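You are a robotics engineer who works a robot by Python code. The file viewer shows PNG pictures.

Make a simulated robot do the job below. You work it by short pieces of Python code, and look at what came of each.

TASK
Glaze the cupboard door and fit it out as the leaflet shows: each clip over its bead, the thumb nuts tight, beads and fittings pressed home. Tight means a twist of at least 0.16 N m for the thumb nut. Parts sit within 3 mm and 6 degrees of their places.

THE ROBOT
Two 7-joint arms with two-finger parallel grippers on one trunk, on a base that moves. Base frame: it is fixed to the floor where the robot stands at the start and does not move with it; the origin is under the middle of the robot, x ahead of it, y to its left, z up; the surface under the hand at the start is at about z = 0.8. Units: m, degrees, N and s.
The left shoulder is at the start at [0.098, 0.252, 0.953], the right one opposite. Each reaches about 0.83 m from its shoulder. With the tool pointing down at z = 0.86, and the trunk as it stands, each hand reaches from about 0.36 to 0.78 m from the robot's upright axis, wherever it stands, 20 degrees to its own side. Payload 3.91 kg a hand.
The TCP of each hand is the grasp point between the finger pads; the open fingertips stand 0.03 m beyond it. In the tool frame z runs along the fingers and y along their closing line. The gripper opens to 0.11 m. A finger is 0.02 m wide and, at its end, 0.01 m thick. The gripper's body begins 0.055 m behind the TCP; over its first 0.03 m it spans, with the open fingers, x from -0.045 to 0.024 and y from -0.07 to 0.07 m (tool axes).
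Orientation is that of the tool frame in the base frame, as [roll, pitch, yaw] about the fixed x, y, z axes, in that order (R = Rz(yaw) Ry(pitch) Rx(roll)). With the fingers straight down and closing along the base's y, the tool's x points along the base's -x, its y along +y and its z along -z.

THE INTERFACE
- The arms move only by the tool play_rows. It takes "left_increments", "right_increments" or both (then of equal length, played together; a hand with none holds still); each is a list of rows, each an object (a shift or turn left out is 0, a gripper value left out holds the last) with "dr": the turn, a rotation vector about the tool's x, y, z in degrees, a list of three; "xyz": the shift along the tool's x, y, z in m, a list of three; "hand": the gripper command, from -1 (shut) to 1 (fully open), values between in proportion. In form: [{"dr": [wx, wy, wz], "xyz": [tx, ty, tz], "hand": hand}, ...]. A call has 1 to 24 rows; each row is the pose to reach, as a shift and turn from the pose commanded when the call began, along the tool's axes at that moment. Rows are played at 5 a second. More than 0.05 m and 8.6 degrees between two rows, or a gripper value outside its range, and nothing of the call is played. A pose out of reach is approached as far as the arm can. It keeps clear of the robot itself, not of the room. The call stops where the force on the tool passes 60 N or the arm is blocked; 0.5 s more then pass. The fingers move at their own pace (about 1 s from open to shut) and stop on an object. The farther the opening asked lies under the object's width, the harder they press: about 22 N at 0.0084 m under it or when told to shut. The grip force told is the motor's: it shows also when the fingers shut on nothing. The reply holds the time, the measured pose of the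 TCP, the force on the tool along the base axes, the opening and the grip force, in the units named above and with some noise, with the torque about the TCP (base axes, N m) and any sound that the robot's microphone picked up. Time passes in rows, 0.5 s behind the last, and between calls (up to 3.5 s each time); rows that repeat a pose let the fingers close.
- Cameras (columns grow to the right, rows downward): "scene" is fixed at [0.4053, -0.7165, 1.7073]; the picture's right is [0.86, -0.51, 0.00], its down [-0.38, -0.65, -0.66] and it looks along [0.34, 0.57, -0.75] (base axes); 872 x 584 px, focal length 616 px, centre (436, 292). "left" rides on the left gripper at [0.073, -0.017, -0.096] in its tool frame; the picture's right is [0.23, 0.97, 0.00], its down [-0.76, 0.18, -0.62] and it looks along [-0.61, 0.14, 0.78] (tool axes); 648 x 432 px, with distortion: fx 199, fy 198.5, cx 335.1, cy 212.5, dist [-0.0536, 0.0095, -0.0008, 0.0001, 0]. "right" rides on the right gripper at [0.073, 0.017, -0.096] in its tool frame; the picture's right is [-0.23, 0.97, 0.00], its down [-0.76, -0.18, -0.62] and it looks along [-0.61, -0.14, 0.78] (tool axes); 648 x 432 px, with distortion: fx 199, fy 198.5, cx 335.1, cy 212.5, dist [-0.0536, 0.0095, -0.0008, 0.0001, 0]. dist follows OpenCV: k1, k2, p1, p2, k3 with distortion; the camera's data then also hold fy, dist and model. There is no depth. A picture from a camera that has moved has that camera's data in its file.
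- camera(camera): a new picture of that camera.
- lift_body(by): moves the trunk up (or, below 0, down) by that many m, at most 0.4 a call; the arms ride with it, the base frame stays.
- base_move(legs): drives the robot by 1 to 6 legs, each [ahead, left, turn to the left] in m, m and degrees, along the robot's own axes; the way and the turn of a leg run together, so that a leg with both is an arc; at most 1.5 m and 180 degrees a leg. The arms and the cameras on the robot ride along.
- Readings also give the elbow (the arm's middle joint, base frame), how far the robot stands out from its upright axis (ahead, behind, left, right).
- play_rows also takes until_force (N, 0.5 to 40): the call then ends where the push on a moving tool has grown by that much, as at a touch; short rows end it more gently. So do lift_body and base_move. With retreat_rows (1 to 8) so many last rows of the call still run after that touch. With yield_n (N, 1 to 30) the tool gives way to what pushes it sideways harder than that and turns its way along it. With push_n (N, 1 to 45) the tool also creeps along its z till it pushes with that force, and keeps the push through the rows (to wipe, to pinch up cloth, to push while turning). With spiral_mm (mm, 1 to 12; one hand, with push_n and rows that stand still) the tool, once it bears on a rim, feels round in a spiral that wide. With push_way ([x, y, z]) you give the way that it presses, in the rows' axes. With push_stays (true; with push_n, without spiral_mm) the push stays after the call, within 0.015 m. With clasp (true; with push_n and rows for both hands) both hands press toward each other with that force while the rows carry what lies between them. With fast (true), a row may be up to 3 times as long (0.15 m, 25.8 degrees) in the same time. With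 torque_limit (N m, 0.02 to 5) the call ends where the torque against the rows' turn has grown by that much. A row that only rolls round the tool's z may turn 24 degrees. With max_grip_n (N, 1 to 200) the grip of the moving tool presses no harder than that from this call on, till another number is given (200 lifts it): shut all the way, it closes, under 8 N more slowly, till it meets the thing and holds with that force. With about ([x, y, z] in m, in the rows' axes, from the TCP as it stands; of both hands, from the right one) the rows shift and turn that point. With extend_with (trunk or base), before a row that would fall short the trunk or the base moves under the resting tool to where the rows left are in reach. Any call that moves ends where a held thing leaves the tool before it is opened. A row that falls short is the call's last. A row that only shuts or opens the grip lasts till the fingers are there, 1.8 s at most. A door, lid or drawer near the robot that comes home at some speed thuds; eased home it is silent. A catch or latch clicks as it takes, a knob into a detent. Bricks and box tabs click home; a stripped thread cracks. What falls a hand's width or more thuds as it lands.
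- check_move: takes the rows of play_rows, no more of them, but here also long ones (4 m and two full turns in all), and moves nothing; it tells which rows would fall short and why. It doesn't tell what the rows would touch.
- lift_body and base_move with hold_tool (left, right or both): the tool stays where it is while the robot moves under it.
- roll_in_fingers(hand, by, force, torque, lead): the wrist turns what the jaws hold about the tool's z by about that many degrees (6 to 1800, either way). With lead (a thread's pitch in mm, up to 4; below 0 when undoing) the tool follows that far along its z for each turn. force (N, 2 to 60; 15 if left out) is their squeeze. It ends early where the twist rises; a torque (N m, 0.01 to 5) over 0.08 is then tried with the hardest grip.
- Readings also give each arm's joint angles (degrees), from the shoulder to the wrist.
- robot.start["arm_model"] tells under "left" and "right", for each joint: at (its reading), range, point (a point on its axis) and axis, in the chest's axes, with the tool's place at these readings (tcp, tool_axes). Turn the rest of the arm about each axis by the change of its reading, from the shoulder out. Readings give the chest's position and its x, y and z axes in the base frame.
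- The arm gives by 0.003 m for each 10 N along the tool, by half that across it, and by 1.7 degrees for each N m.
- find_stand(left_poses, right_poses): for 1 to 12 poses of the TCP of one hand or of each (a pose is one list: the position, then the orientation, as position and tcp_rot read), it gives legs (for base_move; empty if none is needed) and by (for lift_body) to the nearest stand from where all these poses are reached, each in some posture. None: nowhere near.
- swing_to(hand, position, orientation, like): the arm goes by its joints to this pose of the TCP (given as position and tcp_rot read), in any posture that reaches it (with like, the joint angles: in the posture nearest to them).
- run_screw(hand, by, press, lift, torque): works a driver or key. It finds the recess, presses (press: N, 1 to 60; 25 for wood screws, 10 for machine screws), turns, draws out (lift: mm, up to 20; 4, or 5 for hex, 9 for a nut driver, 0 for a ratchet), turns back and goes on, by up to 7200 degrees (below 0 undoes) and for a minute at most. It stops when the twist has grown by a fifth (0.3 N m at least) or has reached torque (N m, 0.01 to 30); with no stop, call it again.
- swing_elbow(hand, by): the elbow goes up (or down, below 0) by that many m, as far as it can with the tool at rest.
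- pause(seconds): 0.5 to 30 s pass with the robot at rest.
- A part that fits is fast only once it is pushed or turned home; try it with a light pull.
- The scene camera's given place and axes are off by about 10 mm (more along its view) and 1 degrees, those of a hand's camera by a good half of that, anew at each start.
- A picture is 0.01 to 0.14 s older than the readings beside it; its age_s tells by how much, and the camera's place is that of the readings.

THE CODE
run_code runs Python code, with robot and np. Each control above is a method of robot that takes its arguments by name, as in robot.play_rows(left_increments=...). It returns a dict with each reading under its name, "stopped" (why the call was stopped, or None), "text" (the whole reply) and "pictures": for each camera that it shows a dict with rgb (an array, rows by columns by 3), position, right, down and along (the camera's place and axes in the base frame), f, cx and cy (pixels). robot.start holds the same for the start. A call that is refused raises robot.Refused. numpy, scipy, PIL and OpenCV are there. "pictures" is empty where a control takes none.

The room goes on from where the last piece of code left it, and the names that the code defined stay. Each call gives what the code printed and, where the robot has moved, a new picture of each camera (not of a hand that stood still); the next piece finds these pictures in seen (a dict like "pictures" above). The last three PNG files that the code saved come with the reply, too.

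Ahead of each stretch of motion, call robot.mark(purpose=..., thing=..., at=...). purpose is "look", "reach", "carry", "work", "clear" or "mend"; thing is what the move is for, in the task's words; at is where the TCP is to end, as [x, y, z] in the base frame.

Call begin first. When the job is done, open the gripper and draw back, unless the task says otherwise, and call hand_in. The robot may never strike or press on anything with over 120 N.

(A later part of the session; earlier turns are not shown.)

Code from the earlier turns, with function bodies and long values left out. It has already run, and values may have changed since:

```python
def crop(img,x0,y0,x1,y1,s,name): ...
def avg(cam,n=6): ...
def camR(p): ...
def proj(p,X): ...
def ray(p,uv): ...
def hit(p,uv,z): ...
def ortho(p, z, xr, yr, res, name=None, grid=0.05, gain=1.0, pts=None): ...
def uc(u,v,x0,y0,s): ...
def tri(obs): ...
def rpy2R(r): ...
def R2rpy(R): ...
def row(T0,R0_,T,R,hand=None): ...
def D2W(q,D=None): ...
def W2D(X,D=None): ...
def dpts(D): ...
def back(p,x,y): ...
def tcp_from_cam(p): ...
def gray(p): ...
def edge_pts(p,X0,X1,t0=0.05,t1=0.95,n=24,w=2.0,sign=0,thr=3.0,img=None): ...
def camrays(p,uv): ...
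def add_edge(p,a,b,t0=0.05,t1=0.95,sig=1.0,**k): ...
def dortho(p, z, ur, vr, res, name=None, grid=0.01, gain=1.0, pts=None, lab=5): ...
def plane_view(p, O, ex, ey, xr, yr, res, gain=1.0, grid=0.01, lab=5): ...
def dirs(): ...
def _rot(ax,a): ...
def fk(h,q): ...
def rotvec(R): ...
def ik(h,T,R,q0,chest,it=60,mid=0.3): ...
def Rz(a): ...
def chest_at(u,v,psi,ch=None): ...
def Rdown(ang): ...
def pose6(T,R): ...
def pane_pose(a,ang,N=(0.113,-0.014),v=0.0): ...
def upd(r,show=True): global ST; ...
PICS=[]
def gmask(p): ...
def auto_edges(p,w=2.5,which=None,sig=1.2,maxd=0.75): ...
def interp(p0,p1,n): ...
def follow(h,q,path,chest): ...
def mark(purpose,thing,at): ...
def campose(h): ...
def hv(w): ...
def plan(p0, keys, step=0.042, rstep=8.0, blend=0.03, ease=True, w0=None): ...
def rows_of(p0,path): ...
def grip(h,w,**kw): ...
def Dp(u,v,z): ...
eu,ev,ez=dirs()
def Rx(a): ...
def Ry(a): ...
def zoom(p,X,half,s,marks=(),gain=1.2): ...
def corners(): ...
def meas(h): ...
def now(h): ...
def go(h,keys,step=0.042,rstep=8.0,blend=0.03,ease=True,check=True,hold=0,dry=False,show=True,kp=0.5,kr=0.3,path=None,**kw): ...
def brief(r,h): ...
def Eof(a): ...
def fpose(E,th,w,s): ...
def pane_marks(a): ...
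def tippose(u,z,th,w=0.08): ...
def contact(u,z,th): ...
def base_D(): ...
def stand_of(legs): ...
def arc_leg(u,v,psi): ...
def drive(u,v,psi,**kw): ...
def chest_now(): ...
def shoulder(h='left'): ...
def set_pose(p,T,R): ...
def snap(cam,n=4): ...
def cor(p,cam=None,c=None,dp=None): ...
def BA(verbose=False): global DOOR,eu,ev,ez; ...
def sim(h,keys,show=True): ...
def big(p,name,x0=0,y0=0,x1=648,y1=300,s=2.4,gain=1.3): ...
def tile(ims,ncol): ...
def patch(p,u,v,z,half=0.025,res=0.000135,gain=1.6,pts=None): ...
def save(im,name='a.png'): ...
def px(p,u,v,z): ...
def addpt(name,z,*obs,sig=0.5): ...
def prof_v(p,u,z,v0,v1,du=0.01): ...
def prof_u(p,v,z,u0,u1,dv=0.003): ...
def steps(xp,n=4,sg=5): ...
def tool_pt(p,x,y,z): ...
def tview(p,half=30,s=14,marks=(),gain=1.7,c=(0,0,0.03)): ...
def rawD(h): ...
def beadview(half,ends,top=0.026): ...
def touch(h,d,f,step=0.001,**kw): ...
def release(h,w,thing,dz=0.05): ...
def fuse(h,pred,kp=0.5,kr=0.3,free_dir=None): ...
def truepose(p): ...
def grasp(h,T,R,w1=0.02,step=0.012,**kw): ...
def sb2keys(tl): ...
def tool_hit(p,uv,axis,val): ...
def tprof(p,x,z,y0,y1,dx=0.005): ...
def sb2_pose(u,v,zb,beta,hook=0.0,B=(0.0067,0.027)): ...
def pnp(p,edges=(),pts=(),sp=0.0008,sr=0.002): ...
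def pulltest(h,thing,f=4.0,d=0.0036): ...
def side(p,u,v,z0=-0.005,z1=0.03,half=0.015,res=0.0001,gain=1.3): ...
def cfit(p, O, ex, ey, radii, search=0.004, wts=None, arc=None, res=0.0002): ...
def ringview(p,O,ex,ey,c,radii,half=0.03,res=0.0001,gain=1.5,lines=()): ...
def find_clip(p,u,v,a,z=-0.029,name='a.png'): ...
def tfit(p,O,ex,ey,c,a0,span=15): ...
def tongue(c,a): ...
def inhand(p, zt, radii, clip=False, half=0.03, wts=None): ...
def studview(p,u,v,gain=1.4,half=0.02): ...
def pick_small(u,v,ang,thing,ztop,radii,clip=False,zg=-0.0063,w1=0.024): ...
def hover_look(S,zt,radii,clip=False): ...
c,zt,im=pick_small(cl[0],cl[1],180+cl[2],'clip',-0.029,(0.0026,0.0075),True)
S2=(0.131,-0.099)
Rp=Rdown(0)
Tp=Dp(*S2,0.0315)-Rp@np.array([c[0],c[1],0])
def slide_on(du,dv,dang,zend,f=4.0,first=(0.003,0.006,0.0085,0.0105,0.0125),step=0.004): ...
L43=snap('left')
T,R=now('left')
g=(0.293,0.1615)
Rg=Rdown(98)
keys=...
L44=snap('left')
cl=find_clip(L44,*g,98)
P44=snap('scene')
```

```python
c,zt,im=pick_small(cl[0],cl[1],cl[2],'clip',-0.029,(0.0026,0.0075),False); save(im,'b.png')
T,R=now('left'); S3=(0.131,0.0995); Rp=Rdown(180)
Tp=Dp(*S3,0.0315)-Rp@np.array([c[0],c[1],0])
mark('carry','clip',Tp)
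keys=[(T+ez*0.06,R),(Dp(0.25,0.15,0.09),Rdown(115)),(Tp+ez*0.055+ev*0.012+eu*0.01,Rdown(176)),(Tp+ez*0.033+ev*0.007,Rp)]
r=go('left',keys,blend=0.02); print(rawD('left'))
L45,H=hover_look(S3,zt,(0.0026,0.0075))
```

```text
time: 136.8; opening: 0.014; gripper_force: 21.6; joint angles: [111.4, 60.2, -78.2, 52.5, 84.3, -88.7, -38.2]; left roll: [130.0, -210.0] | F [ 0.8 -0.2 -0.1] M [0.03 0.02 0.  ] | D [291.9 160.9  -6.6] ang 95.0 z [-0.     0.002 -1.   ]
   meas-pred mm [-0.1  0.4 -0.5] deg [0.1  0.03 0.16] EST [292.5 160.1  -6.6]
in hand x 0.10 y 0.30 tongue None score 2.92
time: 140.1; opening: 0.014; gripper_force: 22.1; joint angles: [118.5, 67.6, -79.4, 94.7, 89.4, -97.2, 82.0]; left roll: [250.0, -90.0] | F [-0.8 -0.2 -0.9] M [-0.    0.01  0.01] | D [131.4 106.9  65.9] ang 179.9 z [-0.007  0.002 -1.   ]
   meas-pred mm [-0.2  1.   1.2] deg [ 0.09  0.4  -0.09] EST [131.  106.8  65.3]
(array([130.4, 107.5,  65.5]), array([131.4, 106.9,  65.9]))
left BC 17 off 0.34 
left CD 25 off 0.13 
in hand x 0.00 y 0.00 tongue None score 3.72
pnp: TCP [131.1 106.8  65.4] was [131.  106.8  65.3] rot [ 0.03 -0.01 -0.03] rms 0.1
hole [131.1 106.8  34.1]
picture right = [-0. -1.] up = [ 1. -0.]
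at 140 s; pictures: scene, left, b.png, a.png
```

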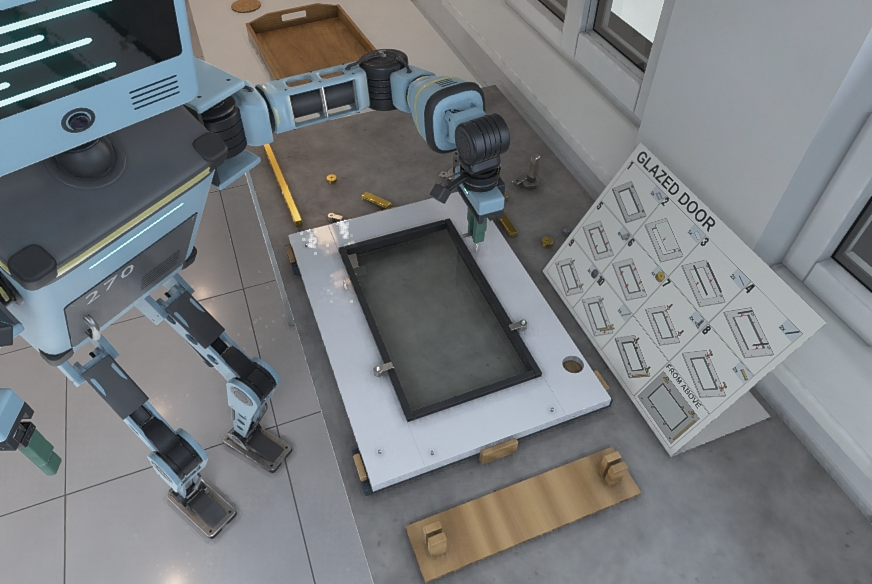

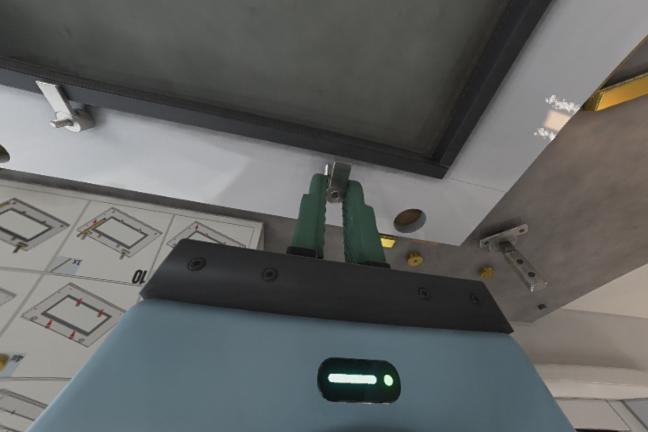

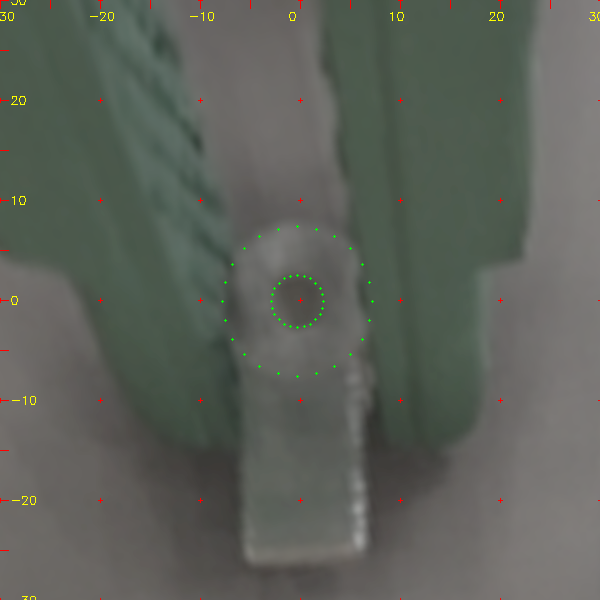

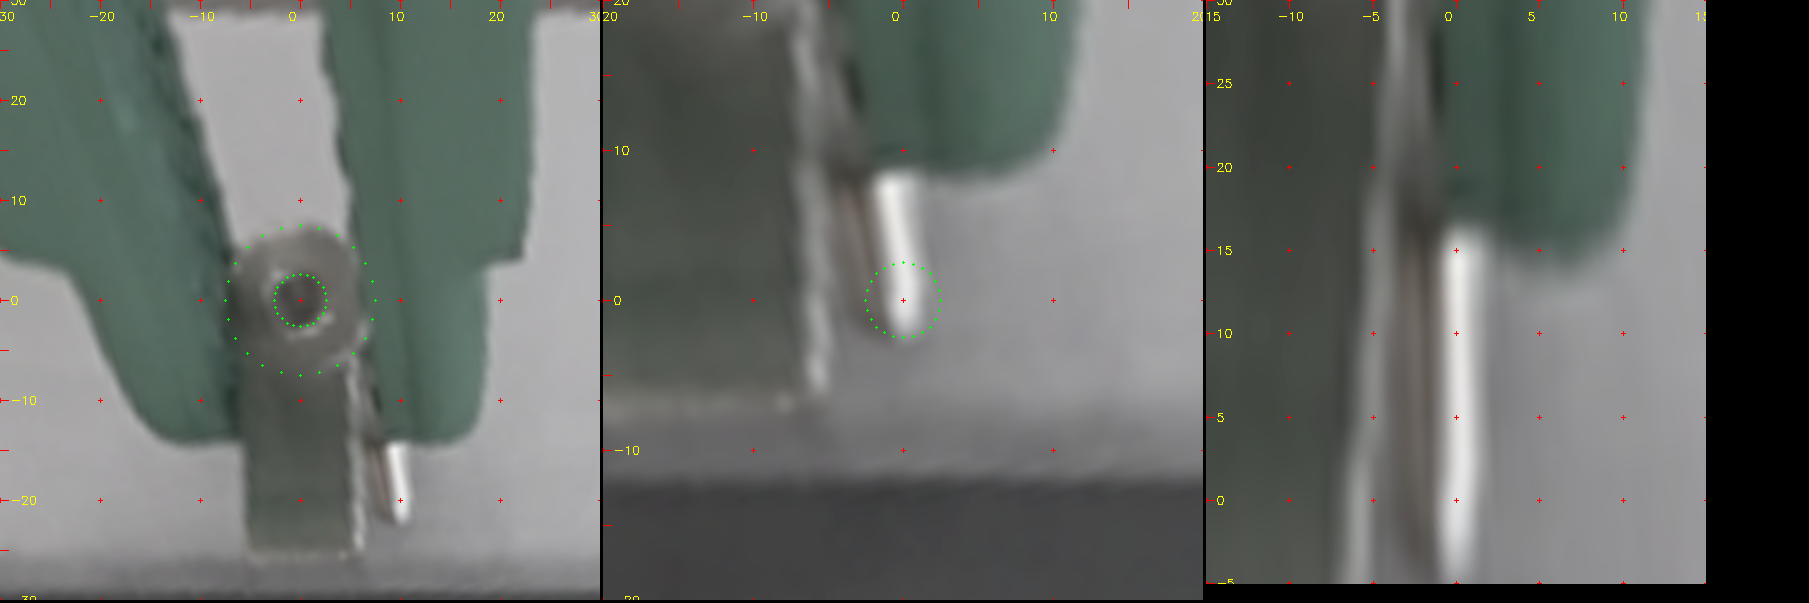

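```python
r=slide_on(-0.0001,-0.0063,-1.4,0.026,f=5.0,first=(0.004,0.008,0.0105,0.0125,0.0145))
L46=snap('left'); save(dortho(L46,0.009,(0.09,0.16),(0.065,0.135),0.0001,None,gain=1.5,lab=1))
```

```text
time: 143.2; opening: 0.014; gripper_force: 22.1; joint angles: [114.6, 66.7, -80.0, 94.0, 87.4, -93.2, 80.7]; left roll: [250.0, -90.0]; stopped in row 12 (left hand): the force on the tool changed by as much as was asked; the commanded pose now lies on the row's line, as far along as the tool got | F [0.  0.5 0.7] M [ 0.01 -0.02  0.  ] | D [130.3 101.1  32.1] ang 178.6 z [-0.005  0.    -1.   ]
   meas-pred mm [0.5 0.8 0.1] deg [-0.03  0.15  0.05] EST [130.9 100.5  31.4]
(array([132.4, 101.4,  30.6]), array([130.3, 101.1,  32.1]))
at 143 s; pictures: scene, left, a.png
```

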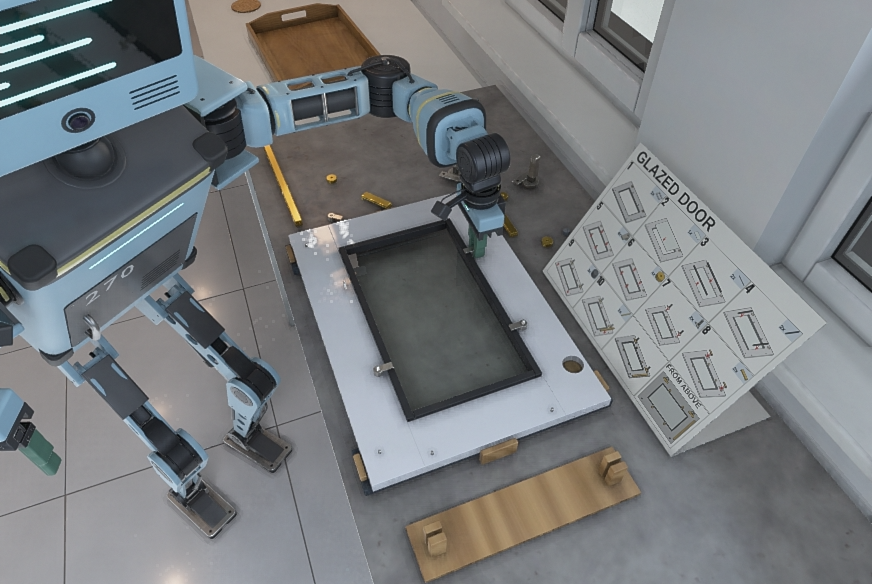

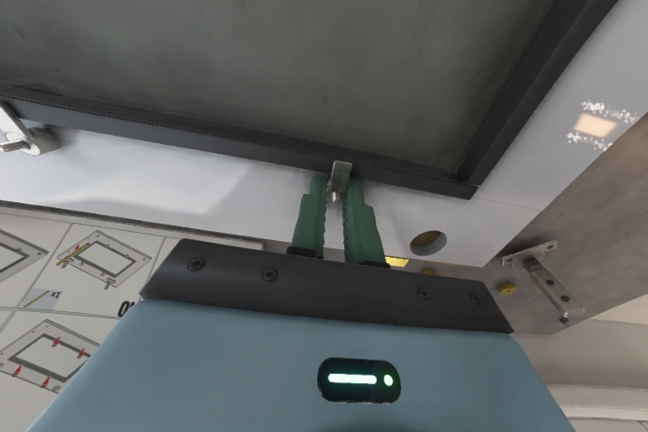

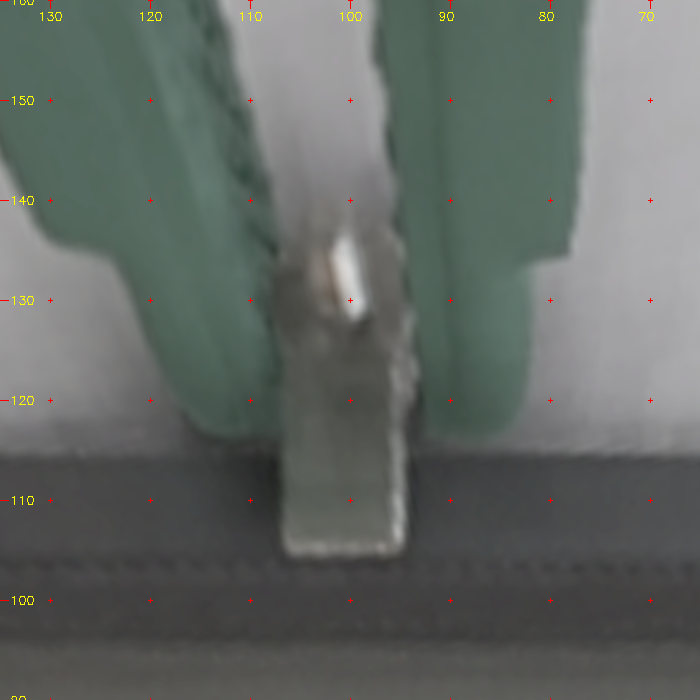

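```python
release('left',0.023,'clip')
T,R=now('left')
r=go('left',[(T+ez*0.04,R,0.026),(T+ez*0.065+ev*0.03,Rdown(172),0.03)],blend=0.015)
g=(-0.099,0.3375); Rg=Rdown(136.3)
mark('reach','clip',Dp(*g,-0.0063))
bu,bv,bp=base_D(); r=drive(bu-0.125,bv,bp); print(shoulder())
keys=[(Dp(-0.08,0.31,0.085),Rdown(140)),(Dp(*g,0.055),Rg),(Dp(*g,0.02),Rg)]
r=go('left',keys,blend=0.02); print(rawD('left'))
L47=snap('left'); cl=find_clip(L47,*g,-43.7)
```

```text
time: 143.8; mean force: [0.11, 0.1, 0.22]; opening: 0.0229; gripper_force: 0.1; joint angles: [114.6, 66.6, -80.0, 93.9, 87.4, -93.2, 80.8]; left roll: [250.0, -90.0] | F [ 0.   0.  -0.1] M [0.04 0.03 0.01] | D [130.2 100.6  33.2] ang 178.6 z [-0.005  0.002 -1.   ]
time: 145.2; opening: 0.0301; gripper_force: 0.0; joint angles: [119.5, 70.8, -75.5, 97.5, 90.2, -102.0, 73.9]; left roll: [240.0, -90.0] | F [ 0.9  0.6 -1. ] M [-0.03 -0.02  0.01] | D [130.4 130.7  97.5] ang 172.2 z [ 0.005  0.001 -1.   ]
   meas-pred mm [-0.1  0.7  0.8] deg [ 0.13 -0.3   0.19] EST [130.9 130.8  96.7]
['time: 147.1', 'trunk travel left (down, up): [-0.323, 0.191]', 'robot x, y, heading: [0.1795, 0.2912, -65.4]', 'stands out: [0.554, 0.312, 0.624, 0.625]', 'chest position: [0.2069, 0.236, 1.07]', 'chest axes: [[0.3544, -0.7668, -0.5352], [0.9078, 0.4193, 0.0004], [0.2241, -0.486, 0.8447]]'] [ -0.648   0.281 -55.282] L [  6.6 131.   97.9] [0.5, 0.1, 0.1]
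[-0.395  0.362  0.223]
time: 149.1; opening: 0.0301; gripper_force: 0.0; joint angles: [115.0, 113.3, -88.4, 135.3, 88.6, -84.6, 33.6]; left roll: [200.0, -130.0] | F [-0.4 -0.1 -0.7] M [0. 0. 0.] | D [-97.4 338.1  20.7] ang 136.3 z [-0.004  0.001 -1.   ]
   meas-pred mm [ 1.6  0.3 -0. ] deg [0.1  0.19 0.06] EST [-97.9 337.6  20. ]
(array([-97.5, 337.4,  19.2]), array([-97.4, 338.1,  20.7]))
clip at -97.9 337.9 tongue -43.95 score 5.31
at 149 s; pictures: scene, right, left, a.png
```

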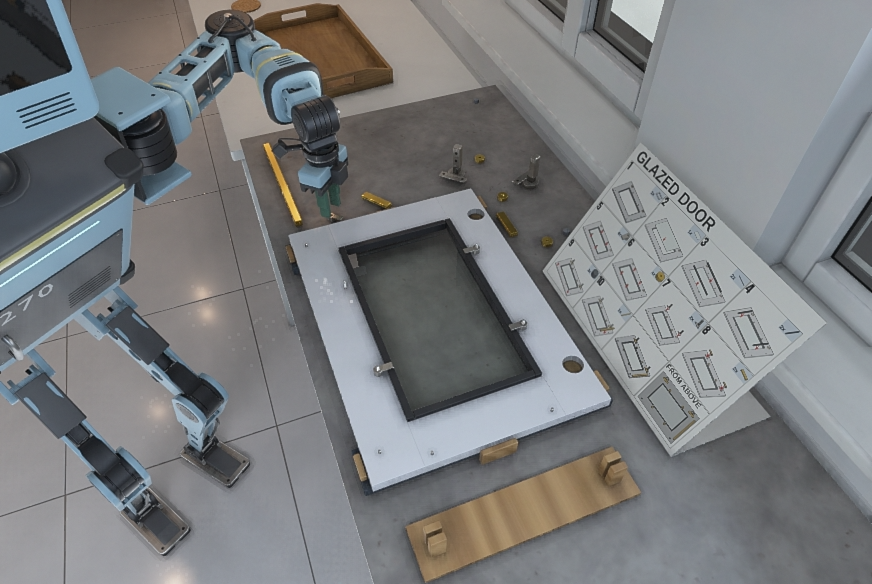

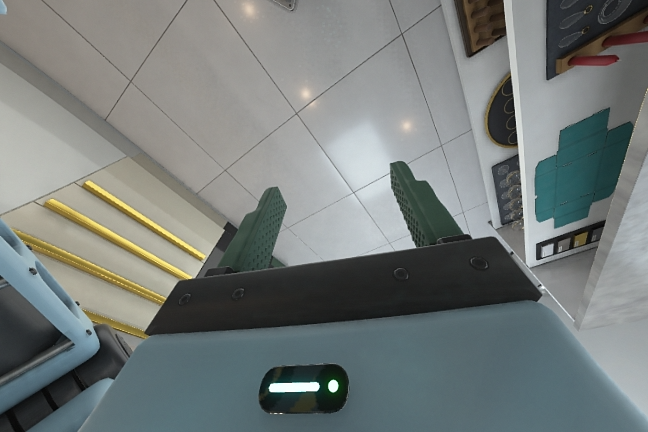

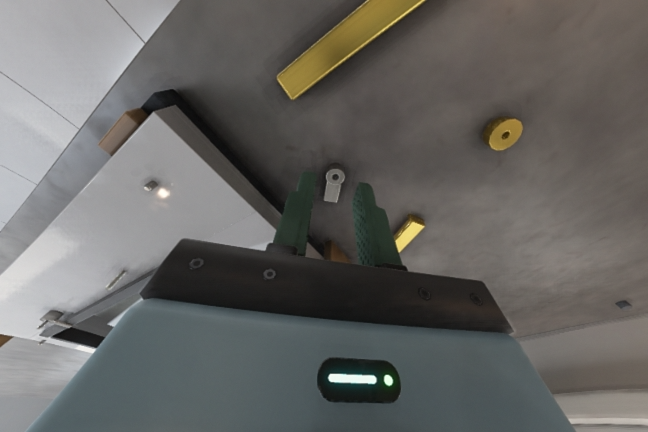

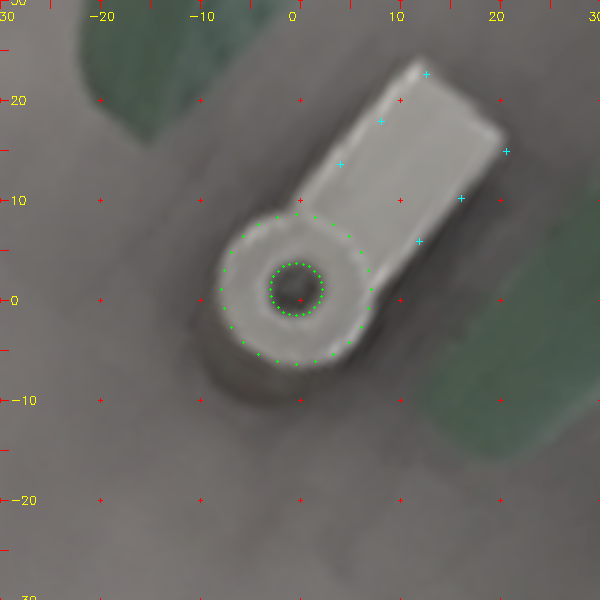

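```python
print(cl, rawD('left'))
p=snap('left'); save(p['rgb'],'a.png')
```

```text
(np.float64(-0.09790000000000001), np.float64(0.33790000000000003), np.float64(-43.95)) (array([-97.5, 337.4,  19.2]), array([-97.4, 338.1,  20.7]))
at 149 s; pictures: a.png
```

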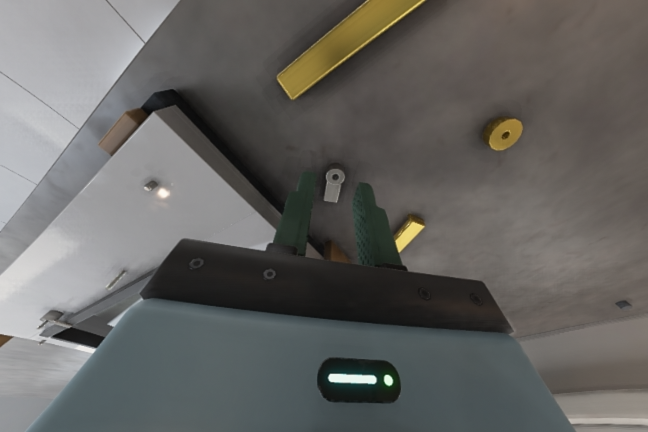

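```python
c,zt,im=pick_small(cl[0],cl[1],138.5,'clip',-0.029,(0.0026,0.0075),True)
print(c,zt); save(im,'a.png')
```

```text
time: 150.7; opening: 0.0141; gripper_force: 22.1; joint angles: [112.6, 112.9, -92.0, 135.1, 84.7, -79.7, 36.5]; left roll: [200.0, -130.0] | F [0.2 0.6 0.6] M [ 0.03  0.01 -0.04] | D [-98.2 337.3  -5.9] ang 138.7 z [ 0.004 -0.001 -1.   ]
   meas-pred mm [-0.3 -0.5  0.4] deg [-0.05 -0.2   0.2 ] EST [-98.1 337.7  -6.1]
in hand x 0.00 y 0.30 tongue 3.0 score 4.77
[0.     0.0003] 0.023027114734889918
at 151 s; pictures: scene, left, a.png
```

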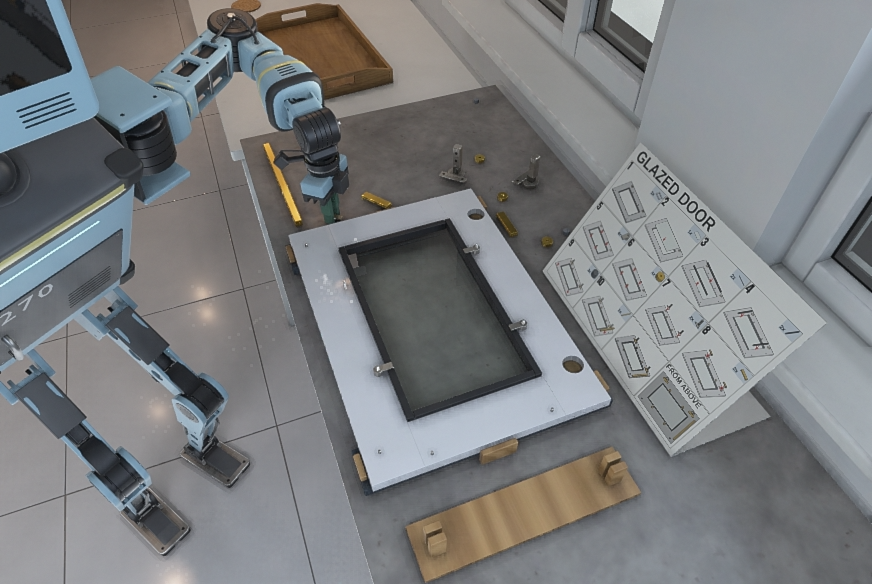

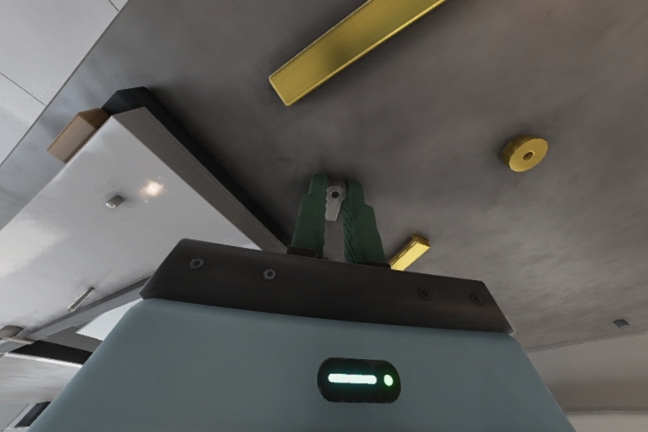

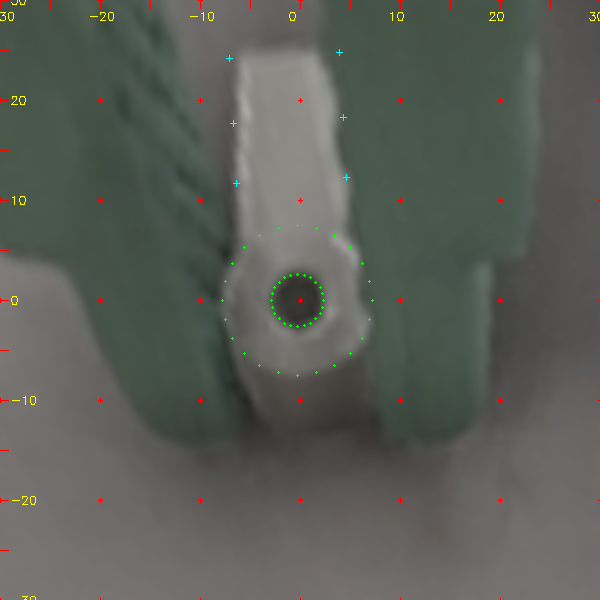

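```python
S=(-0.131,0.1); Rp=Rdown(180); Tp=Dp(*S,0.0315)-Rp@np.array([c[0],c[1],0])
mark('carry','clip',Tp)
T0,R0=now('left')
keys=[(T0+ez*0.078,R0),(Tp+ez*0.045,Rp),(Tp+ez*0.031,Rp)]
r=go('left',keys,blend=0.025)
p,H=hover_look(S,zt,(0.0026,0.0075))
```

```text
time: 153.0; opening: 0.0141; gripper_force: 22.4; joint angles: [116.6, 66.7, -77.8, 120.4, 91.2, -97.0, 108.6]; left roll: [280.0, -60.0] | F [0.2 0.5 0.4] M [-0.02  0.01  0.02] | D [-132.7  101.4   61.3] ang 179.9 z [ 0.003 -0.003 -1.   ]
   meas-pred mm [-1.6  1.7 -1.8] deg [-0.12 -0.12 -0.08] EST [-132.1  101.    61.2]
left BC 14 off -1.04 
left DA 11 off 0.13 
in hand x -0.10 y 0.10 tongue None score 3.09
pnp: TCP [-132.2  100.4   60.7] was [-132.1  101.    61.2] rot [-0.06  0.02 -0.01] rms 0.13
hole [-132.   100.5   28.7]
picture right = [-0. -1.] up = [ 1. -0.]
at 153 s; pictures: scene, left, a.png
```

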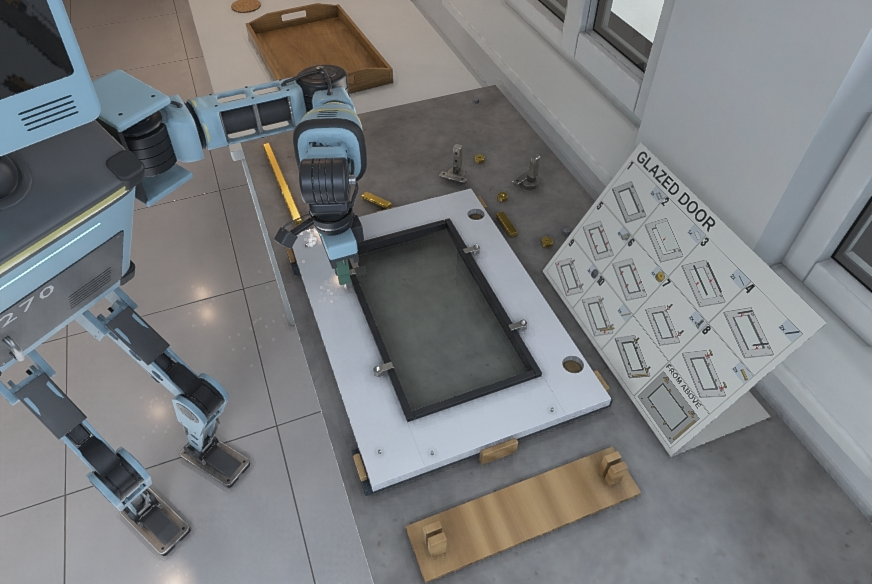

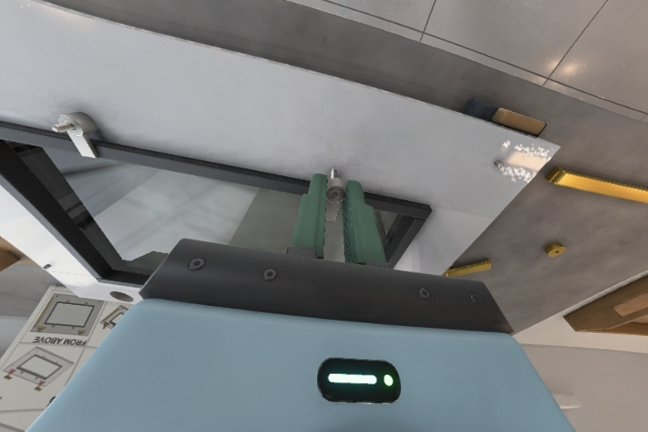

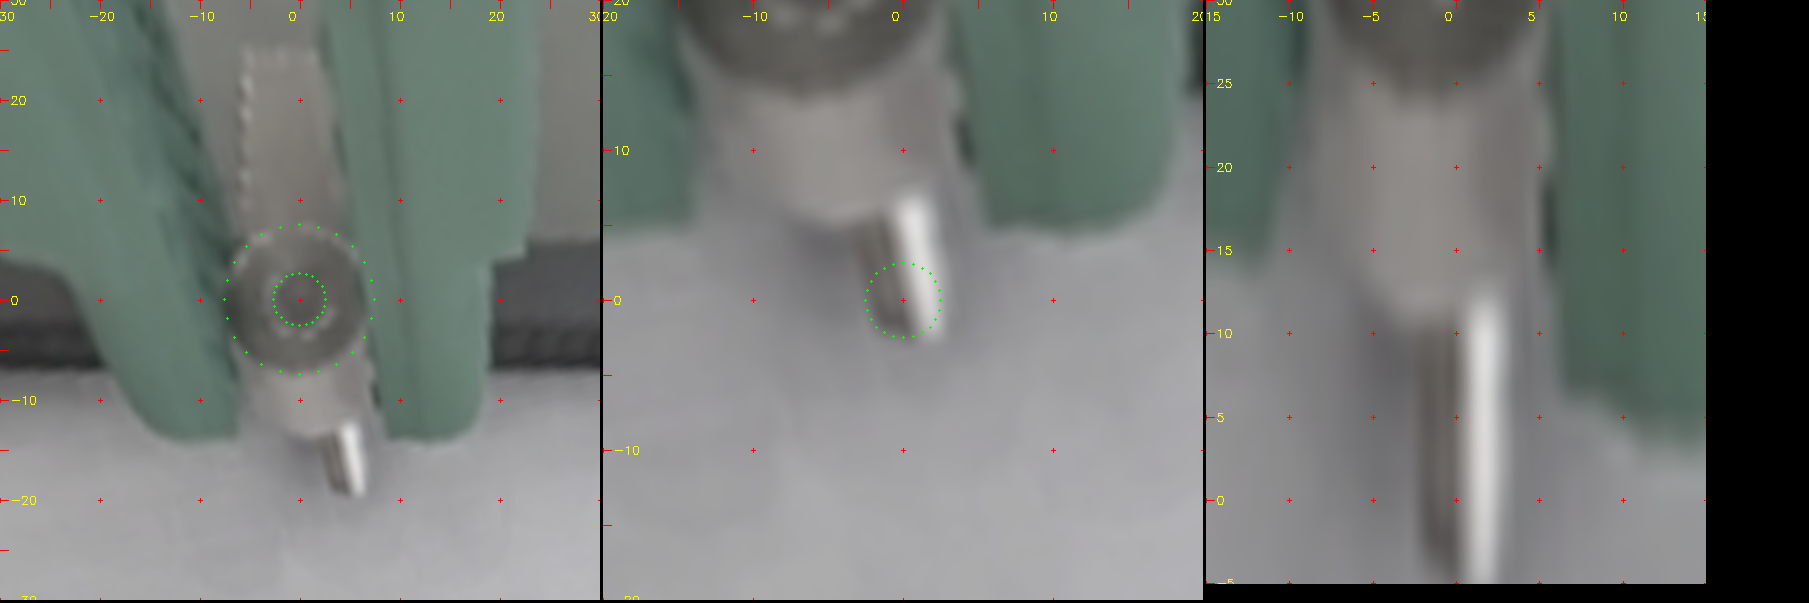

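```python
r=slide_on(0.0012,-0.0009,0.0,0.026,f=5)
```

```text
time: 154.5; opening: 0.0141; gripper_force: 22.2; joint angles: [115.7, 66.3, -78.0, 119.9, 90.5, -96.5, 108.3]; left roll: [280.0, -60.0]; stopped in row 5 (left hand): the force on the tool changed by as much as was asked; the commanded pose now lies on the row's line, as far along as the tool got | F [ 0.3 -0.7 -0.2] M [ 0.01 -0.01  0.01] | D [-131.7   99.    54.1] ang 179.8 z [ 0.002  0.002 -1.   ]
   meas-pred mm [-0.9 -1.1  0.1] deg [ 0.16 -0.06 -0.13] EST [-130.9  100.1   53.5]
(array([-131.9,   98.9,   53. ]), array([-131.7,   99. ,   54.1]))
at 155 s; pictures: scene, left
```

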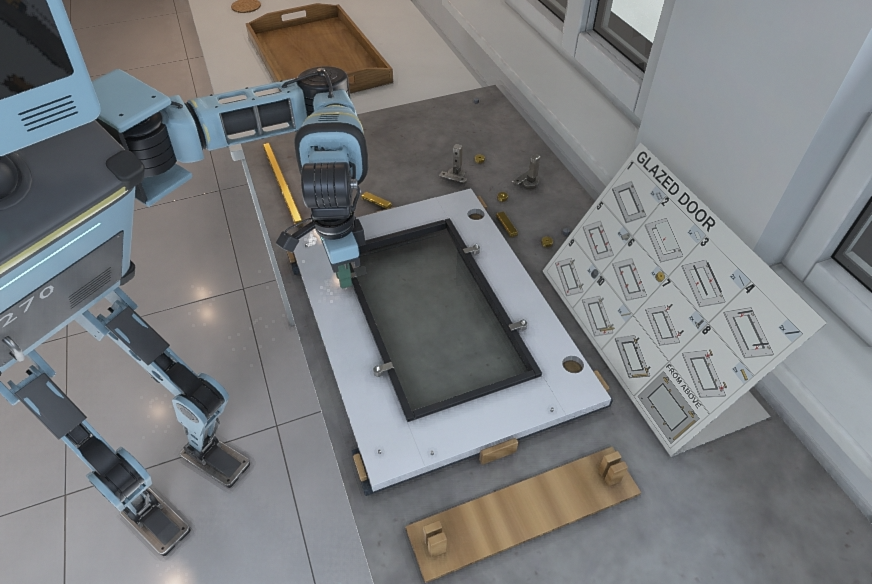

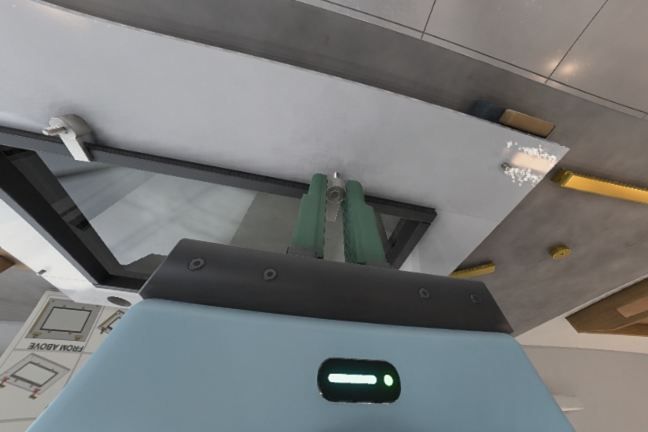

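```python
p,H=hover_look(S,zt,(0.0026,0.0075))
print(rawD('left'),rawD('left'))
```

```text
left BC 13 off -0.47 
left DA 10 off -0.13 
in hand x -0.20 y 0.10 tongue None score 3.31
pnp: TCP [-131.    99.9   53.3] was [-130.9  100.1   53.5] rot [-0.02  0.02 -0.01] rms 0.09
hole [-130.8   99.9   21.2]
picture right = [-0. -1.] up = [ 1. -0.]
(array([-131.9,   98.9,   53. ]), array([-131.7,   99. ,   54.1])) (array([-131.9,   98.9,   53. ]), array([-131.7,   99. ,   54.1]))
at 155 s; pictures: a.png
```

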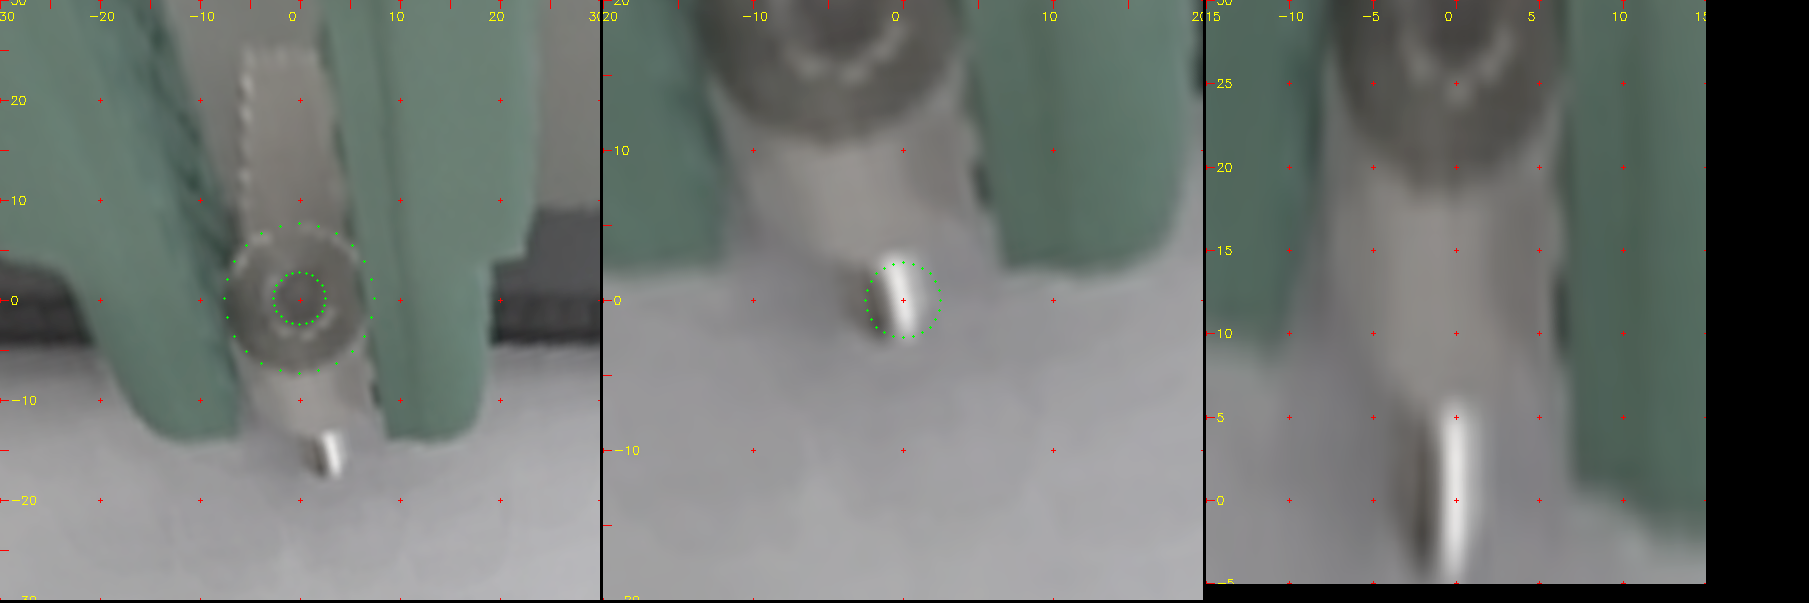

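```python
r=slide_on(-0.0001,0.0011,0.0,0.026,f=5,first=(-0.0003,0.0005,0.002,0.004))
```

```text
time: 157.2; opening: 0.0141; gripper_force: 21.8; joint angles: [113.1, 66.7, -78.8, 120.2, 88.1, -94.2, 108.0]; left roll: [280.0, -60.0]; stopped in row 11 (left hand): the force on the tool changed by as much as was asked; the commanded pose now lies on the row's line, as far along as the tool got | F [-0.7  1.1  0.3] M [-0.02  0.01 -0.05] | D [-130.5  100.9   35. ] ang 179.8 z [ 0.002  0.002 -1.   ]
   meas-pred mm [ 0.3 -0.8 -0. ] deg [ 0.14  0.01 -0.14] EST [-131.   101.2   33.9]
(array([-130.9,   99.9,   32.8]), array([-130.5,  100.9,   35. ]))
at 157 s; pictures: scene, left
```

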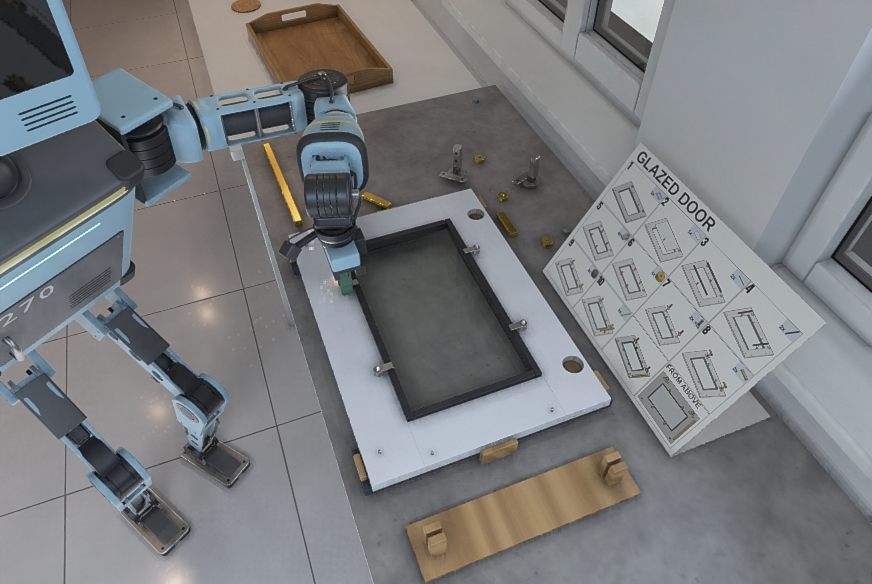

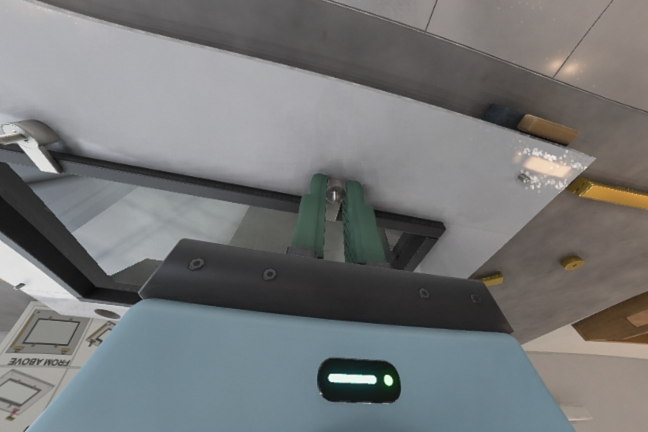

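```python
p=snap('left'); e=auto_edges(p,w=3.5,which=['AB','BC','CD','DA']); 
try: pnp(p,e)
except Exception as ex_: print(ex_)
cc,im=inhand(p,zt,(0.0026,0.0075),True)
ims=[im]
for i,q in enumerate(PICS[-7:]): print(len(PICS)-7+i,q['cam'],q['time'],(W2D(q['tcp'][0])*1000).round(1) if 'tcp' in q else '')
for q in PICS[-6:-3]:
    if q['cam']=='left':
        O=Dp(-0.0655,0.461,-0.029); cc,s=cfit(q,O,eu,ev,(0.0025,0.011)); print(cc*1000,s)
        ims.append(ringview(q,O,eu,ev,cc,(0.0025,0.011),half=0.03))
save(tile(ims,2))
```

```text
left BC 10 off -1.73 
left DA 8 off -1.59 
pnp: TCP [-131.2  100.8   32.7] was [-131.   101.2   33.9] rot [-0.01  0.08  0.  ] rms 0.14
in hand x 0.50 y 0.10 tongue -0.75 score 3.37
74 left 143.2 [130.9 100.5  31.4]
75 left 149.1 [-97.9 337.6  20. ]
76 left 149.1 [-97.9 337.6  20. ]
77 left 150.7 [-98.1 337.7  -6.1]
78 left 153.0 [-132.1  101.    61.2]
79 left 154.5 [-130.9  100.1   53.5]
80 left 157.2 [-131.   101.2   33.9]
[1.2 3.3] 5.125087262444656
[1.2 3.3] 5.117973013088009
[0.5 2.2] 5.273696431440884
at 157 s; pictures: a.png
```

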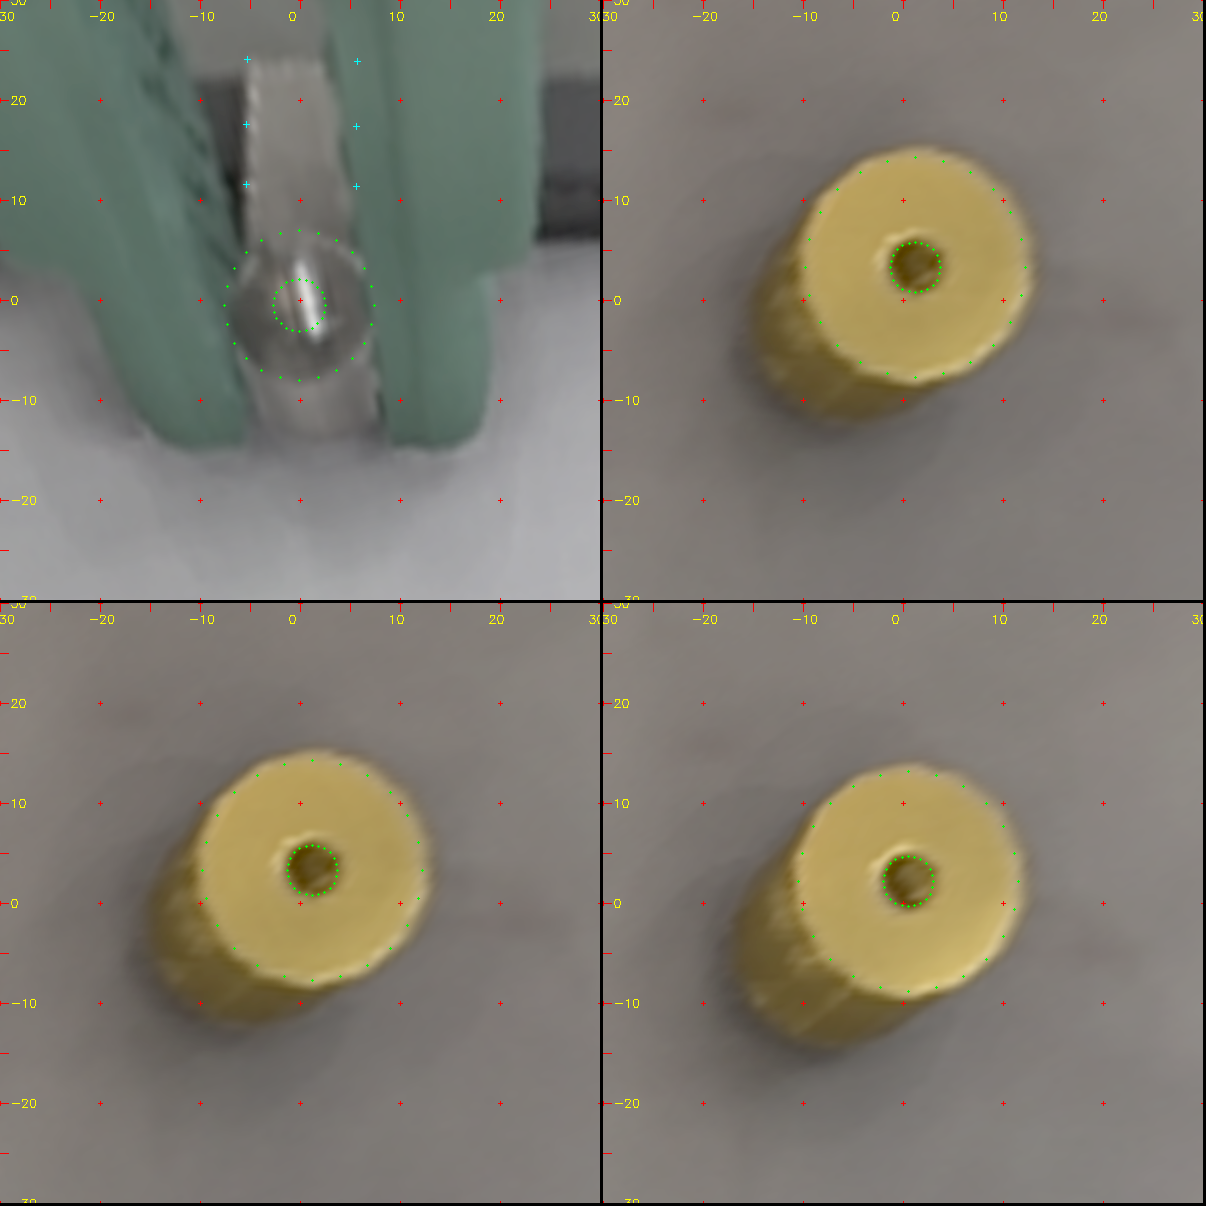

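```python
release('left',0.023,'clip')
N1=(-0.064,0.4642)
T0,R0=now('left'); Rn=Rdown(215)
mark('reach','thumb nut',Dp(*N1,-0.0063))
keys=[(T0+ez*0.045,R0,0.023),(Dp(N1[0]-0.01,N1[1]-0.1,0.075),Rdown(205),0.036),(Dp(*N1,0.045),Rn,0.036),(Dp(*N1,0.02),Rn,0.036)]
r=go('left',keys,blend=0.02)
p=snap('left')
def find_nut(p,u,v,z=-0.0303,search=0.006,name='a.png'):
    O=Dp(u,v,z); cc,s=cfit(p,O,eu,ev,(0.0027,0.0112),search=search); print('nut',(np.array([u,v])+cc)*1000,s)
    im=ringview(p,O,eu,ev,cc,(0.0027,0.0112),half=0.03)
    if name: save(im,name)
    return np.array([u,v])+cc
n1=find_nut(p,*N1)
```

```text
time: 157.8; mean force: [0.33, 0.06, 0.22]; opening: 0.0228; gripper_force: 0.1; joint angles: [113.1, 66.6, -78.8, 120.2, 88.1, -94.2, 108.0]; left roll: [280.0, -60.0] | F [-0.9 -0.2 -0.5] M [-0.    0.01  0.02] | D [-130.5  100.9   35. ] ang 179.8 z [ 0.002  0.002 -1.   ]
time: 160.5; opening: 0.0362; gripper_force: 0.0; joint angles: [116.2, 131.1, -89.5, 125.4, 90.9, -84.3, 84.2]; left roll: [250.0, -80.0] | F [ 0.1 -0.8  0.7] M [ 0.    0.04 -0.01] | D [-63.7 465.1  21.1] ang -145.2 z [-0.001  0.001 -1.   ]
   meas-pred mm [0.6 1.  0.5] deg [ 0.12  0.08 -0.23] EST [-63.7 464.7  20.2]
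nut [-65.3 464.2] 5.15238712399119
at 161 s; pictures: scene, left, a.png
```

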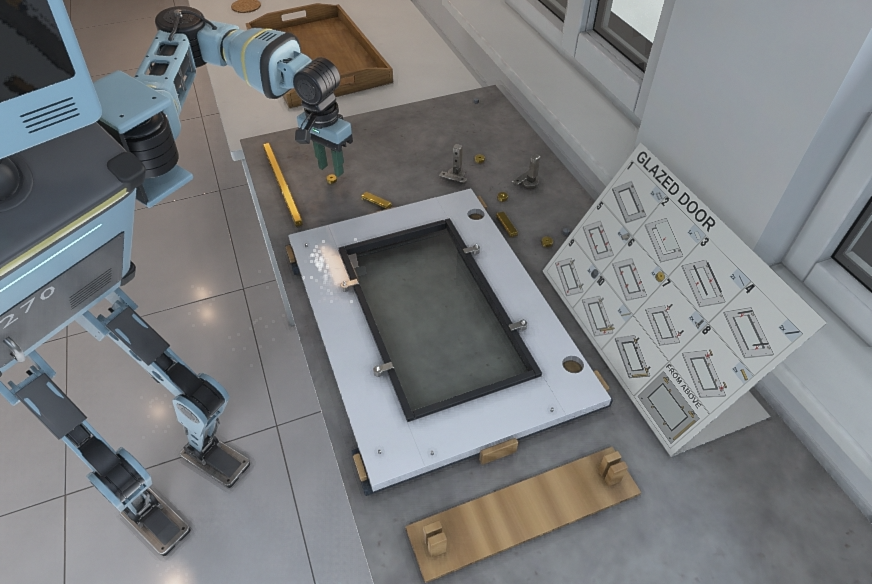

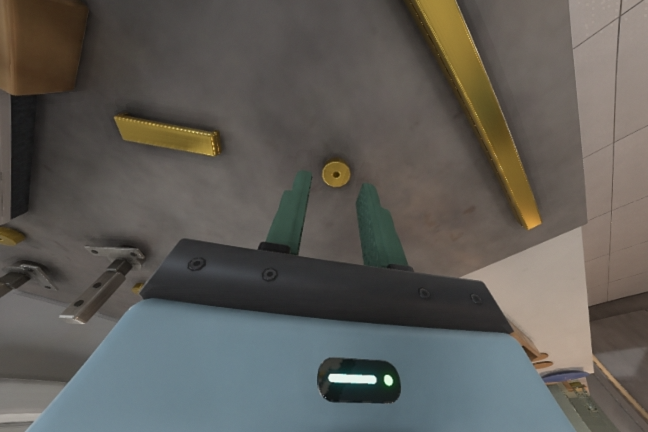

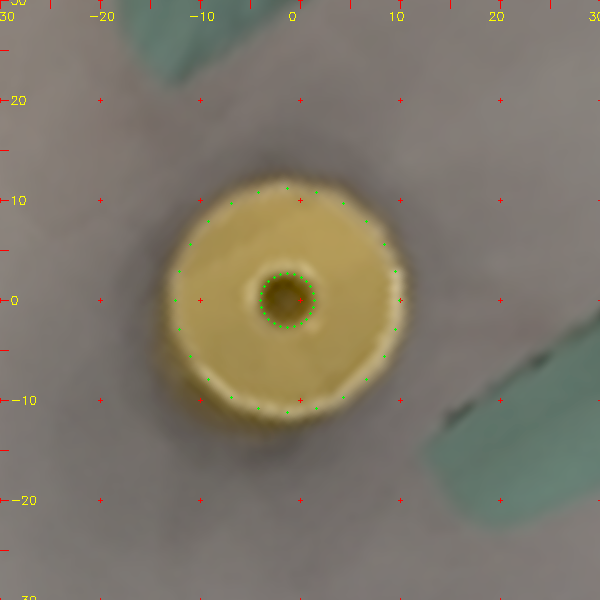

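```python
c,zt,im=pick_small(n1[0],n1[1],215,'thumb nut',-0.0303,(0.0027,0.0115),False,w1=0.032)
print(c,zt); save(im,'a.png')
```

```text
time: 162.2; opening: 0.0204; gripper_force: 22.2; joint angles: [117.6, 130.3, -96.1, 125.4, 86.7, -80.4, 85.1]; left roll: [250.0, -80.0] | F [-0.  -0.3  0.9] M [-0.01  0.02 -0.03] | D [-64.6 463.2  -5.9] ang -145.2 z [ 0.002  0.003 -1.   ]
   meas-pred mm [ 0.4 -1.5  0.1] deg [ 0.19 -0.11 -0.2 ] EST [-65.1 463.2  -6.3]
in hand x -0.20 y 0.20 tongue None score 5.08
[-0.0002  0.0002] 0.024038439983476108
at 162 s; pictures: scene, left, a.png
```

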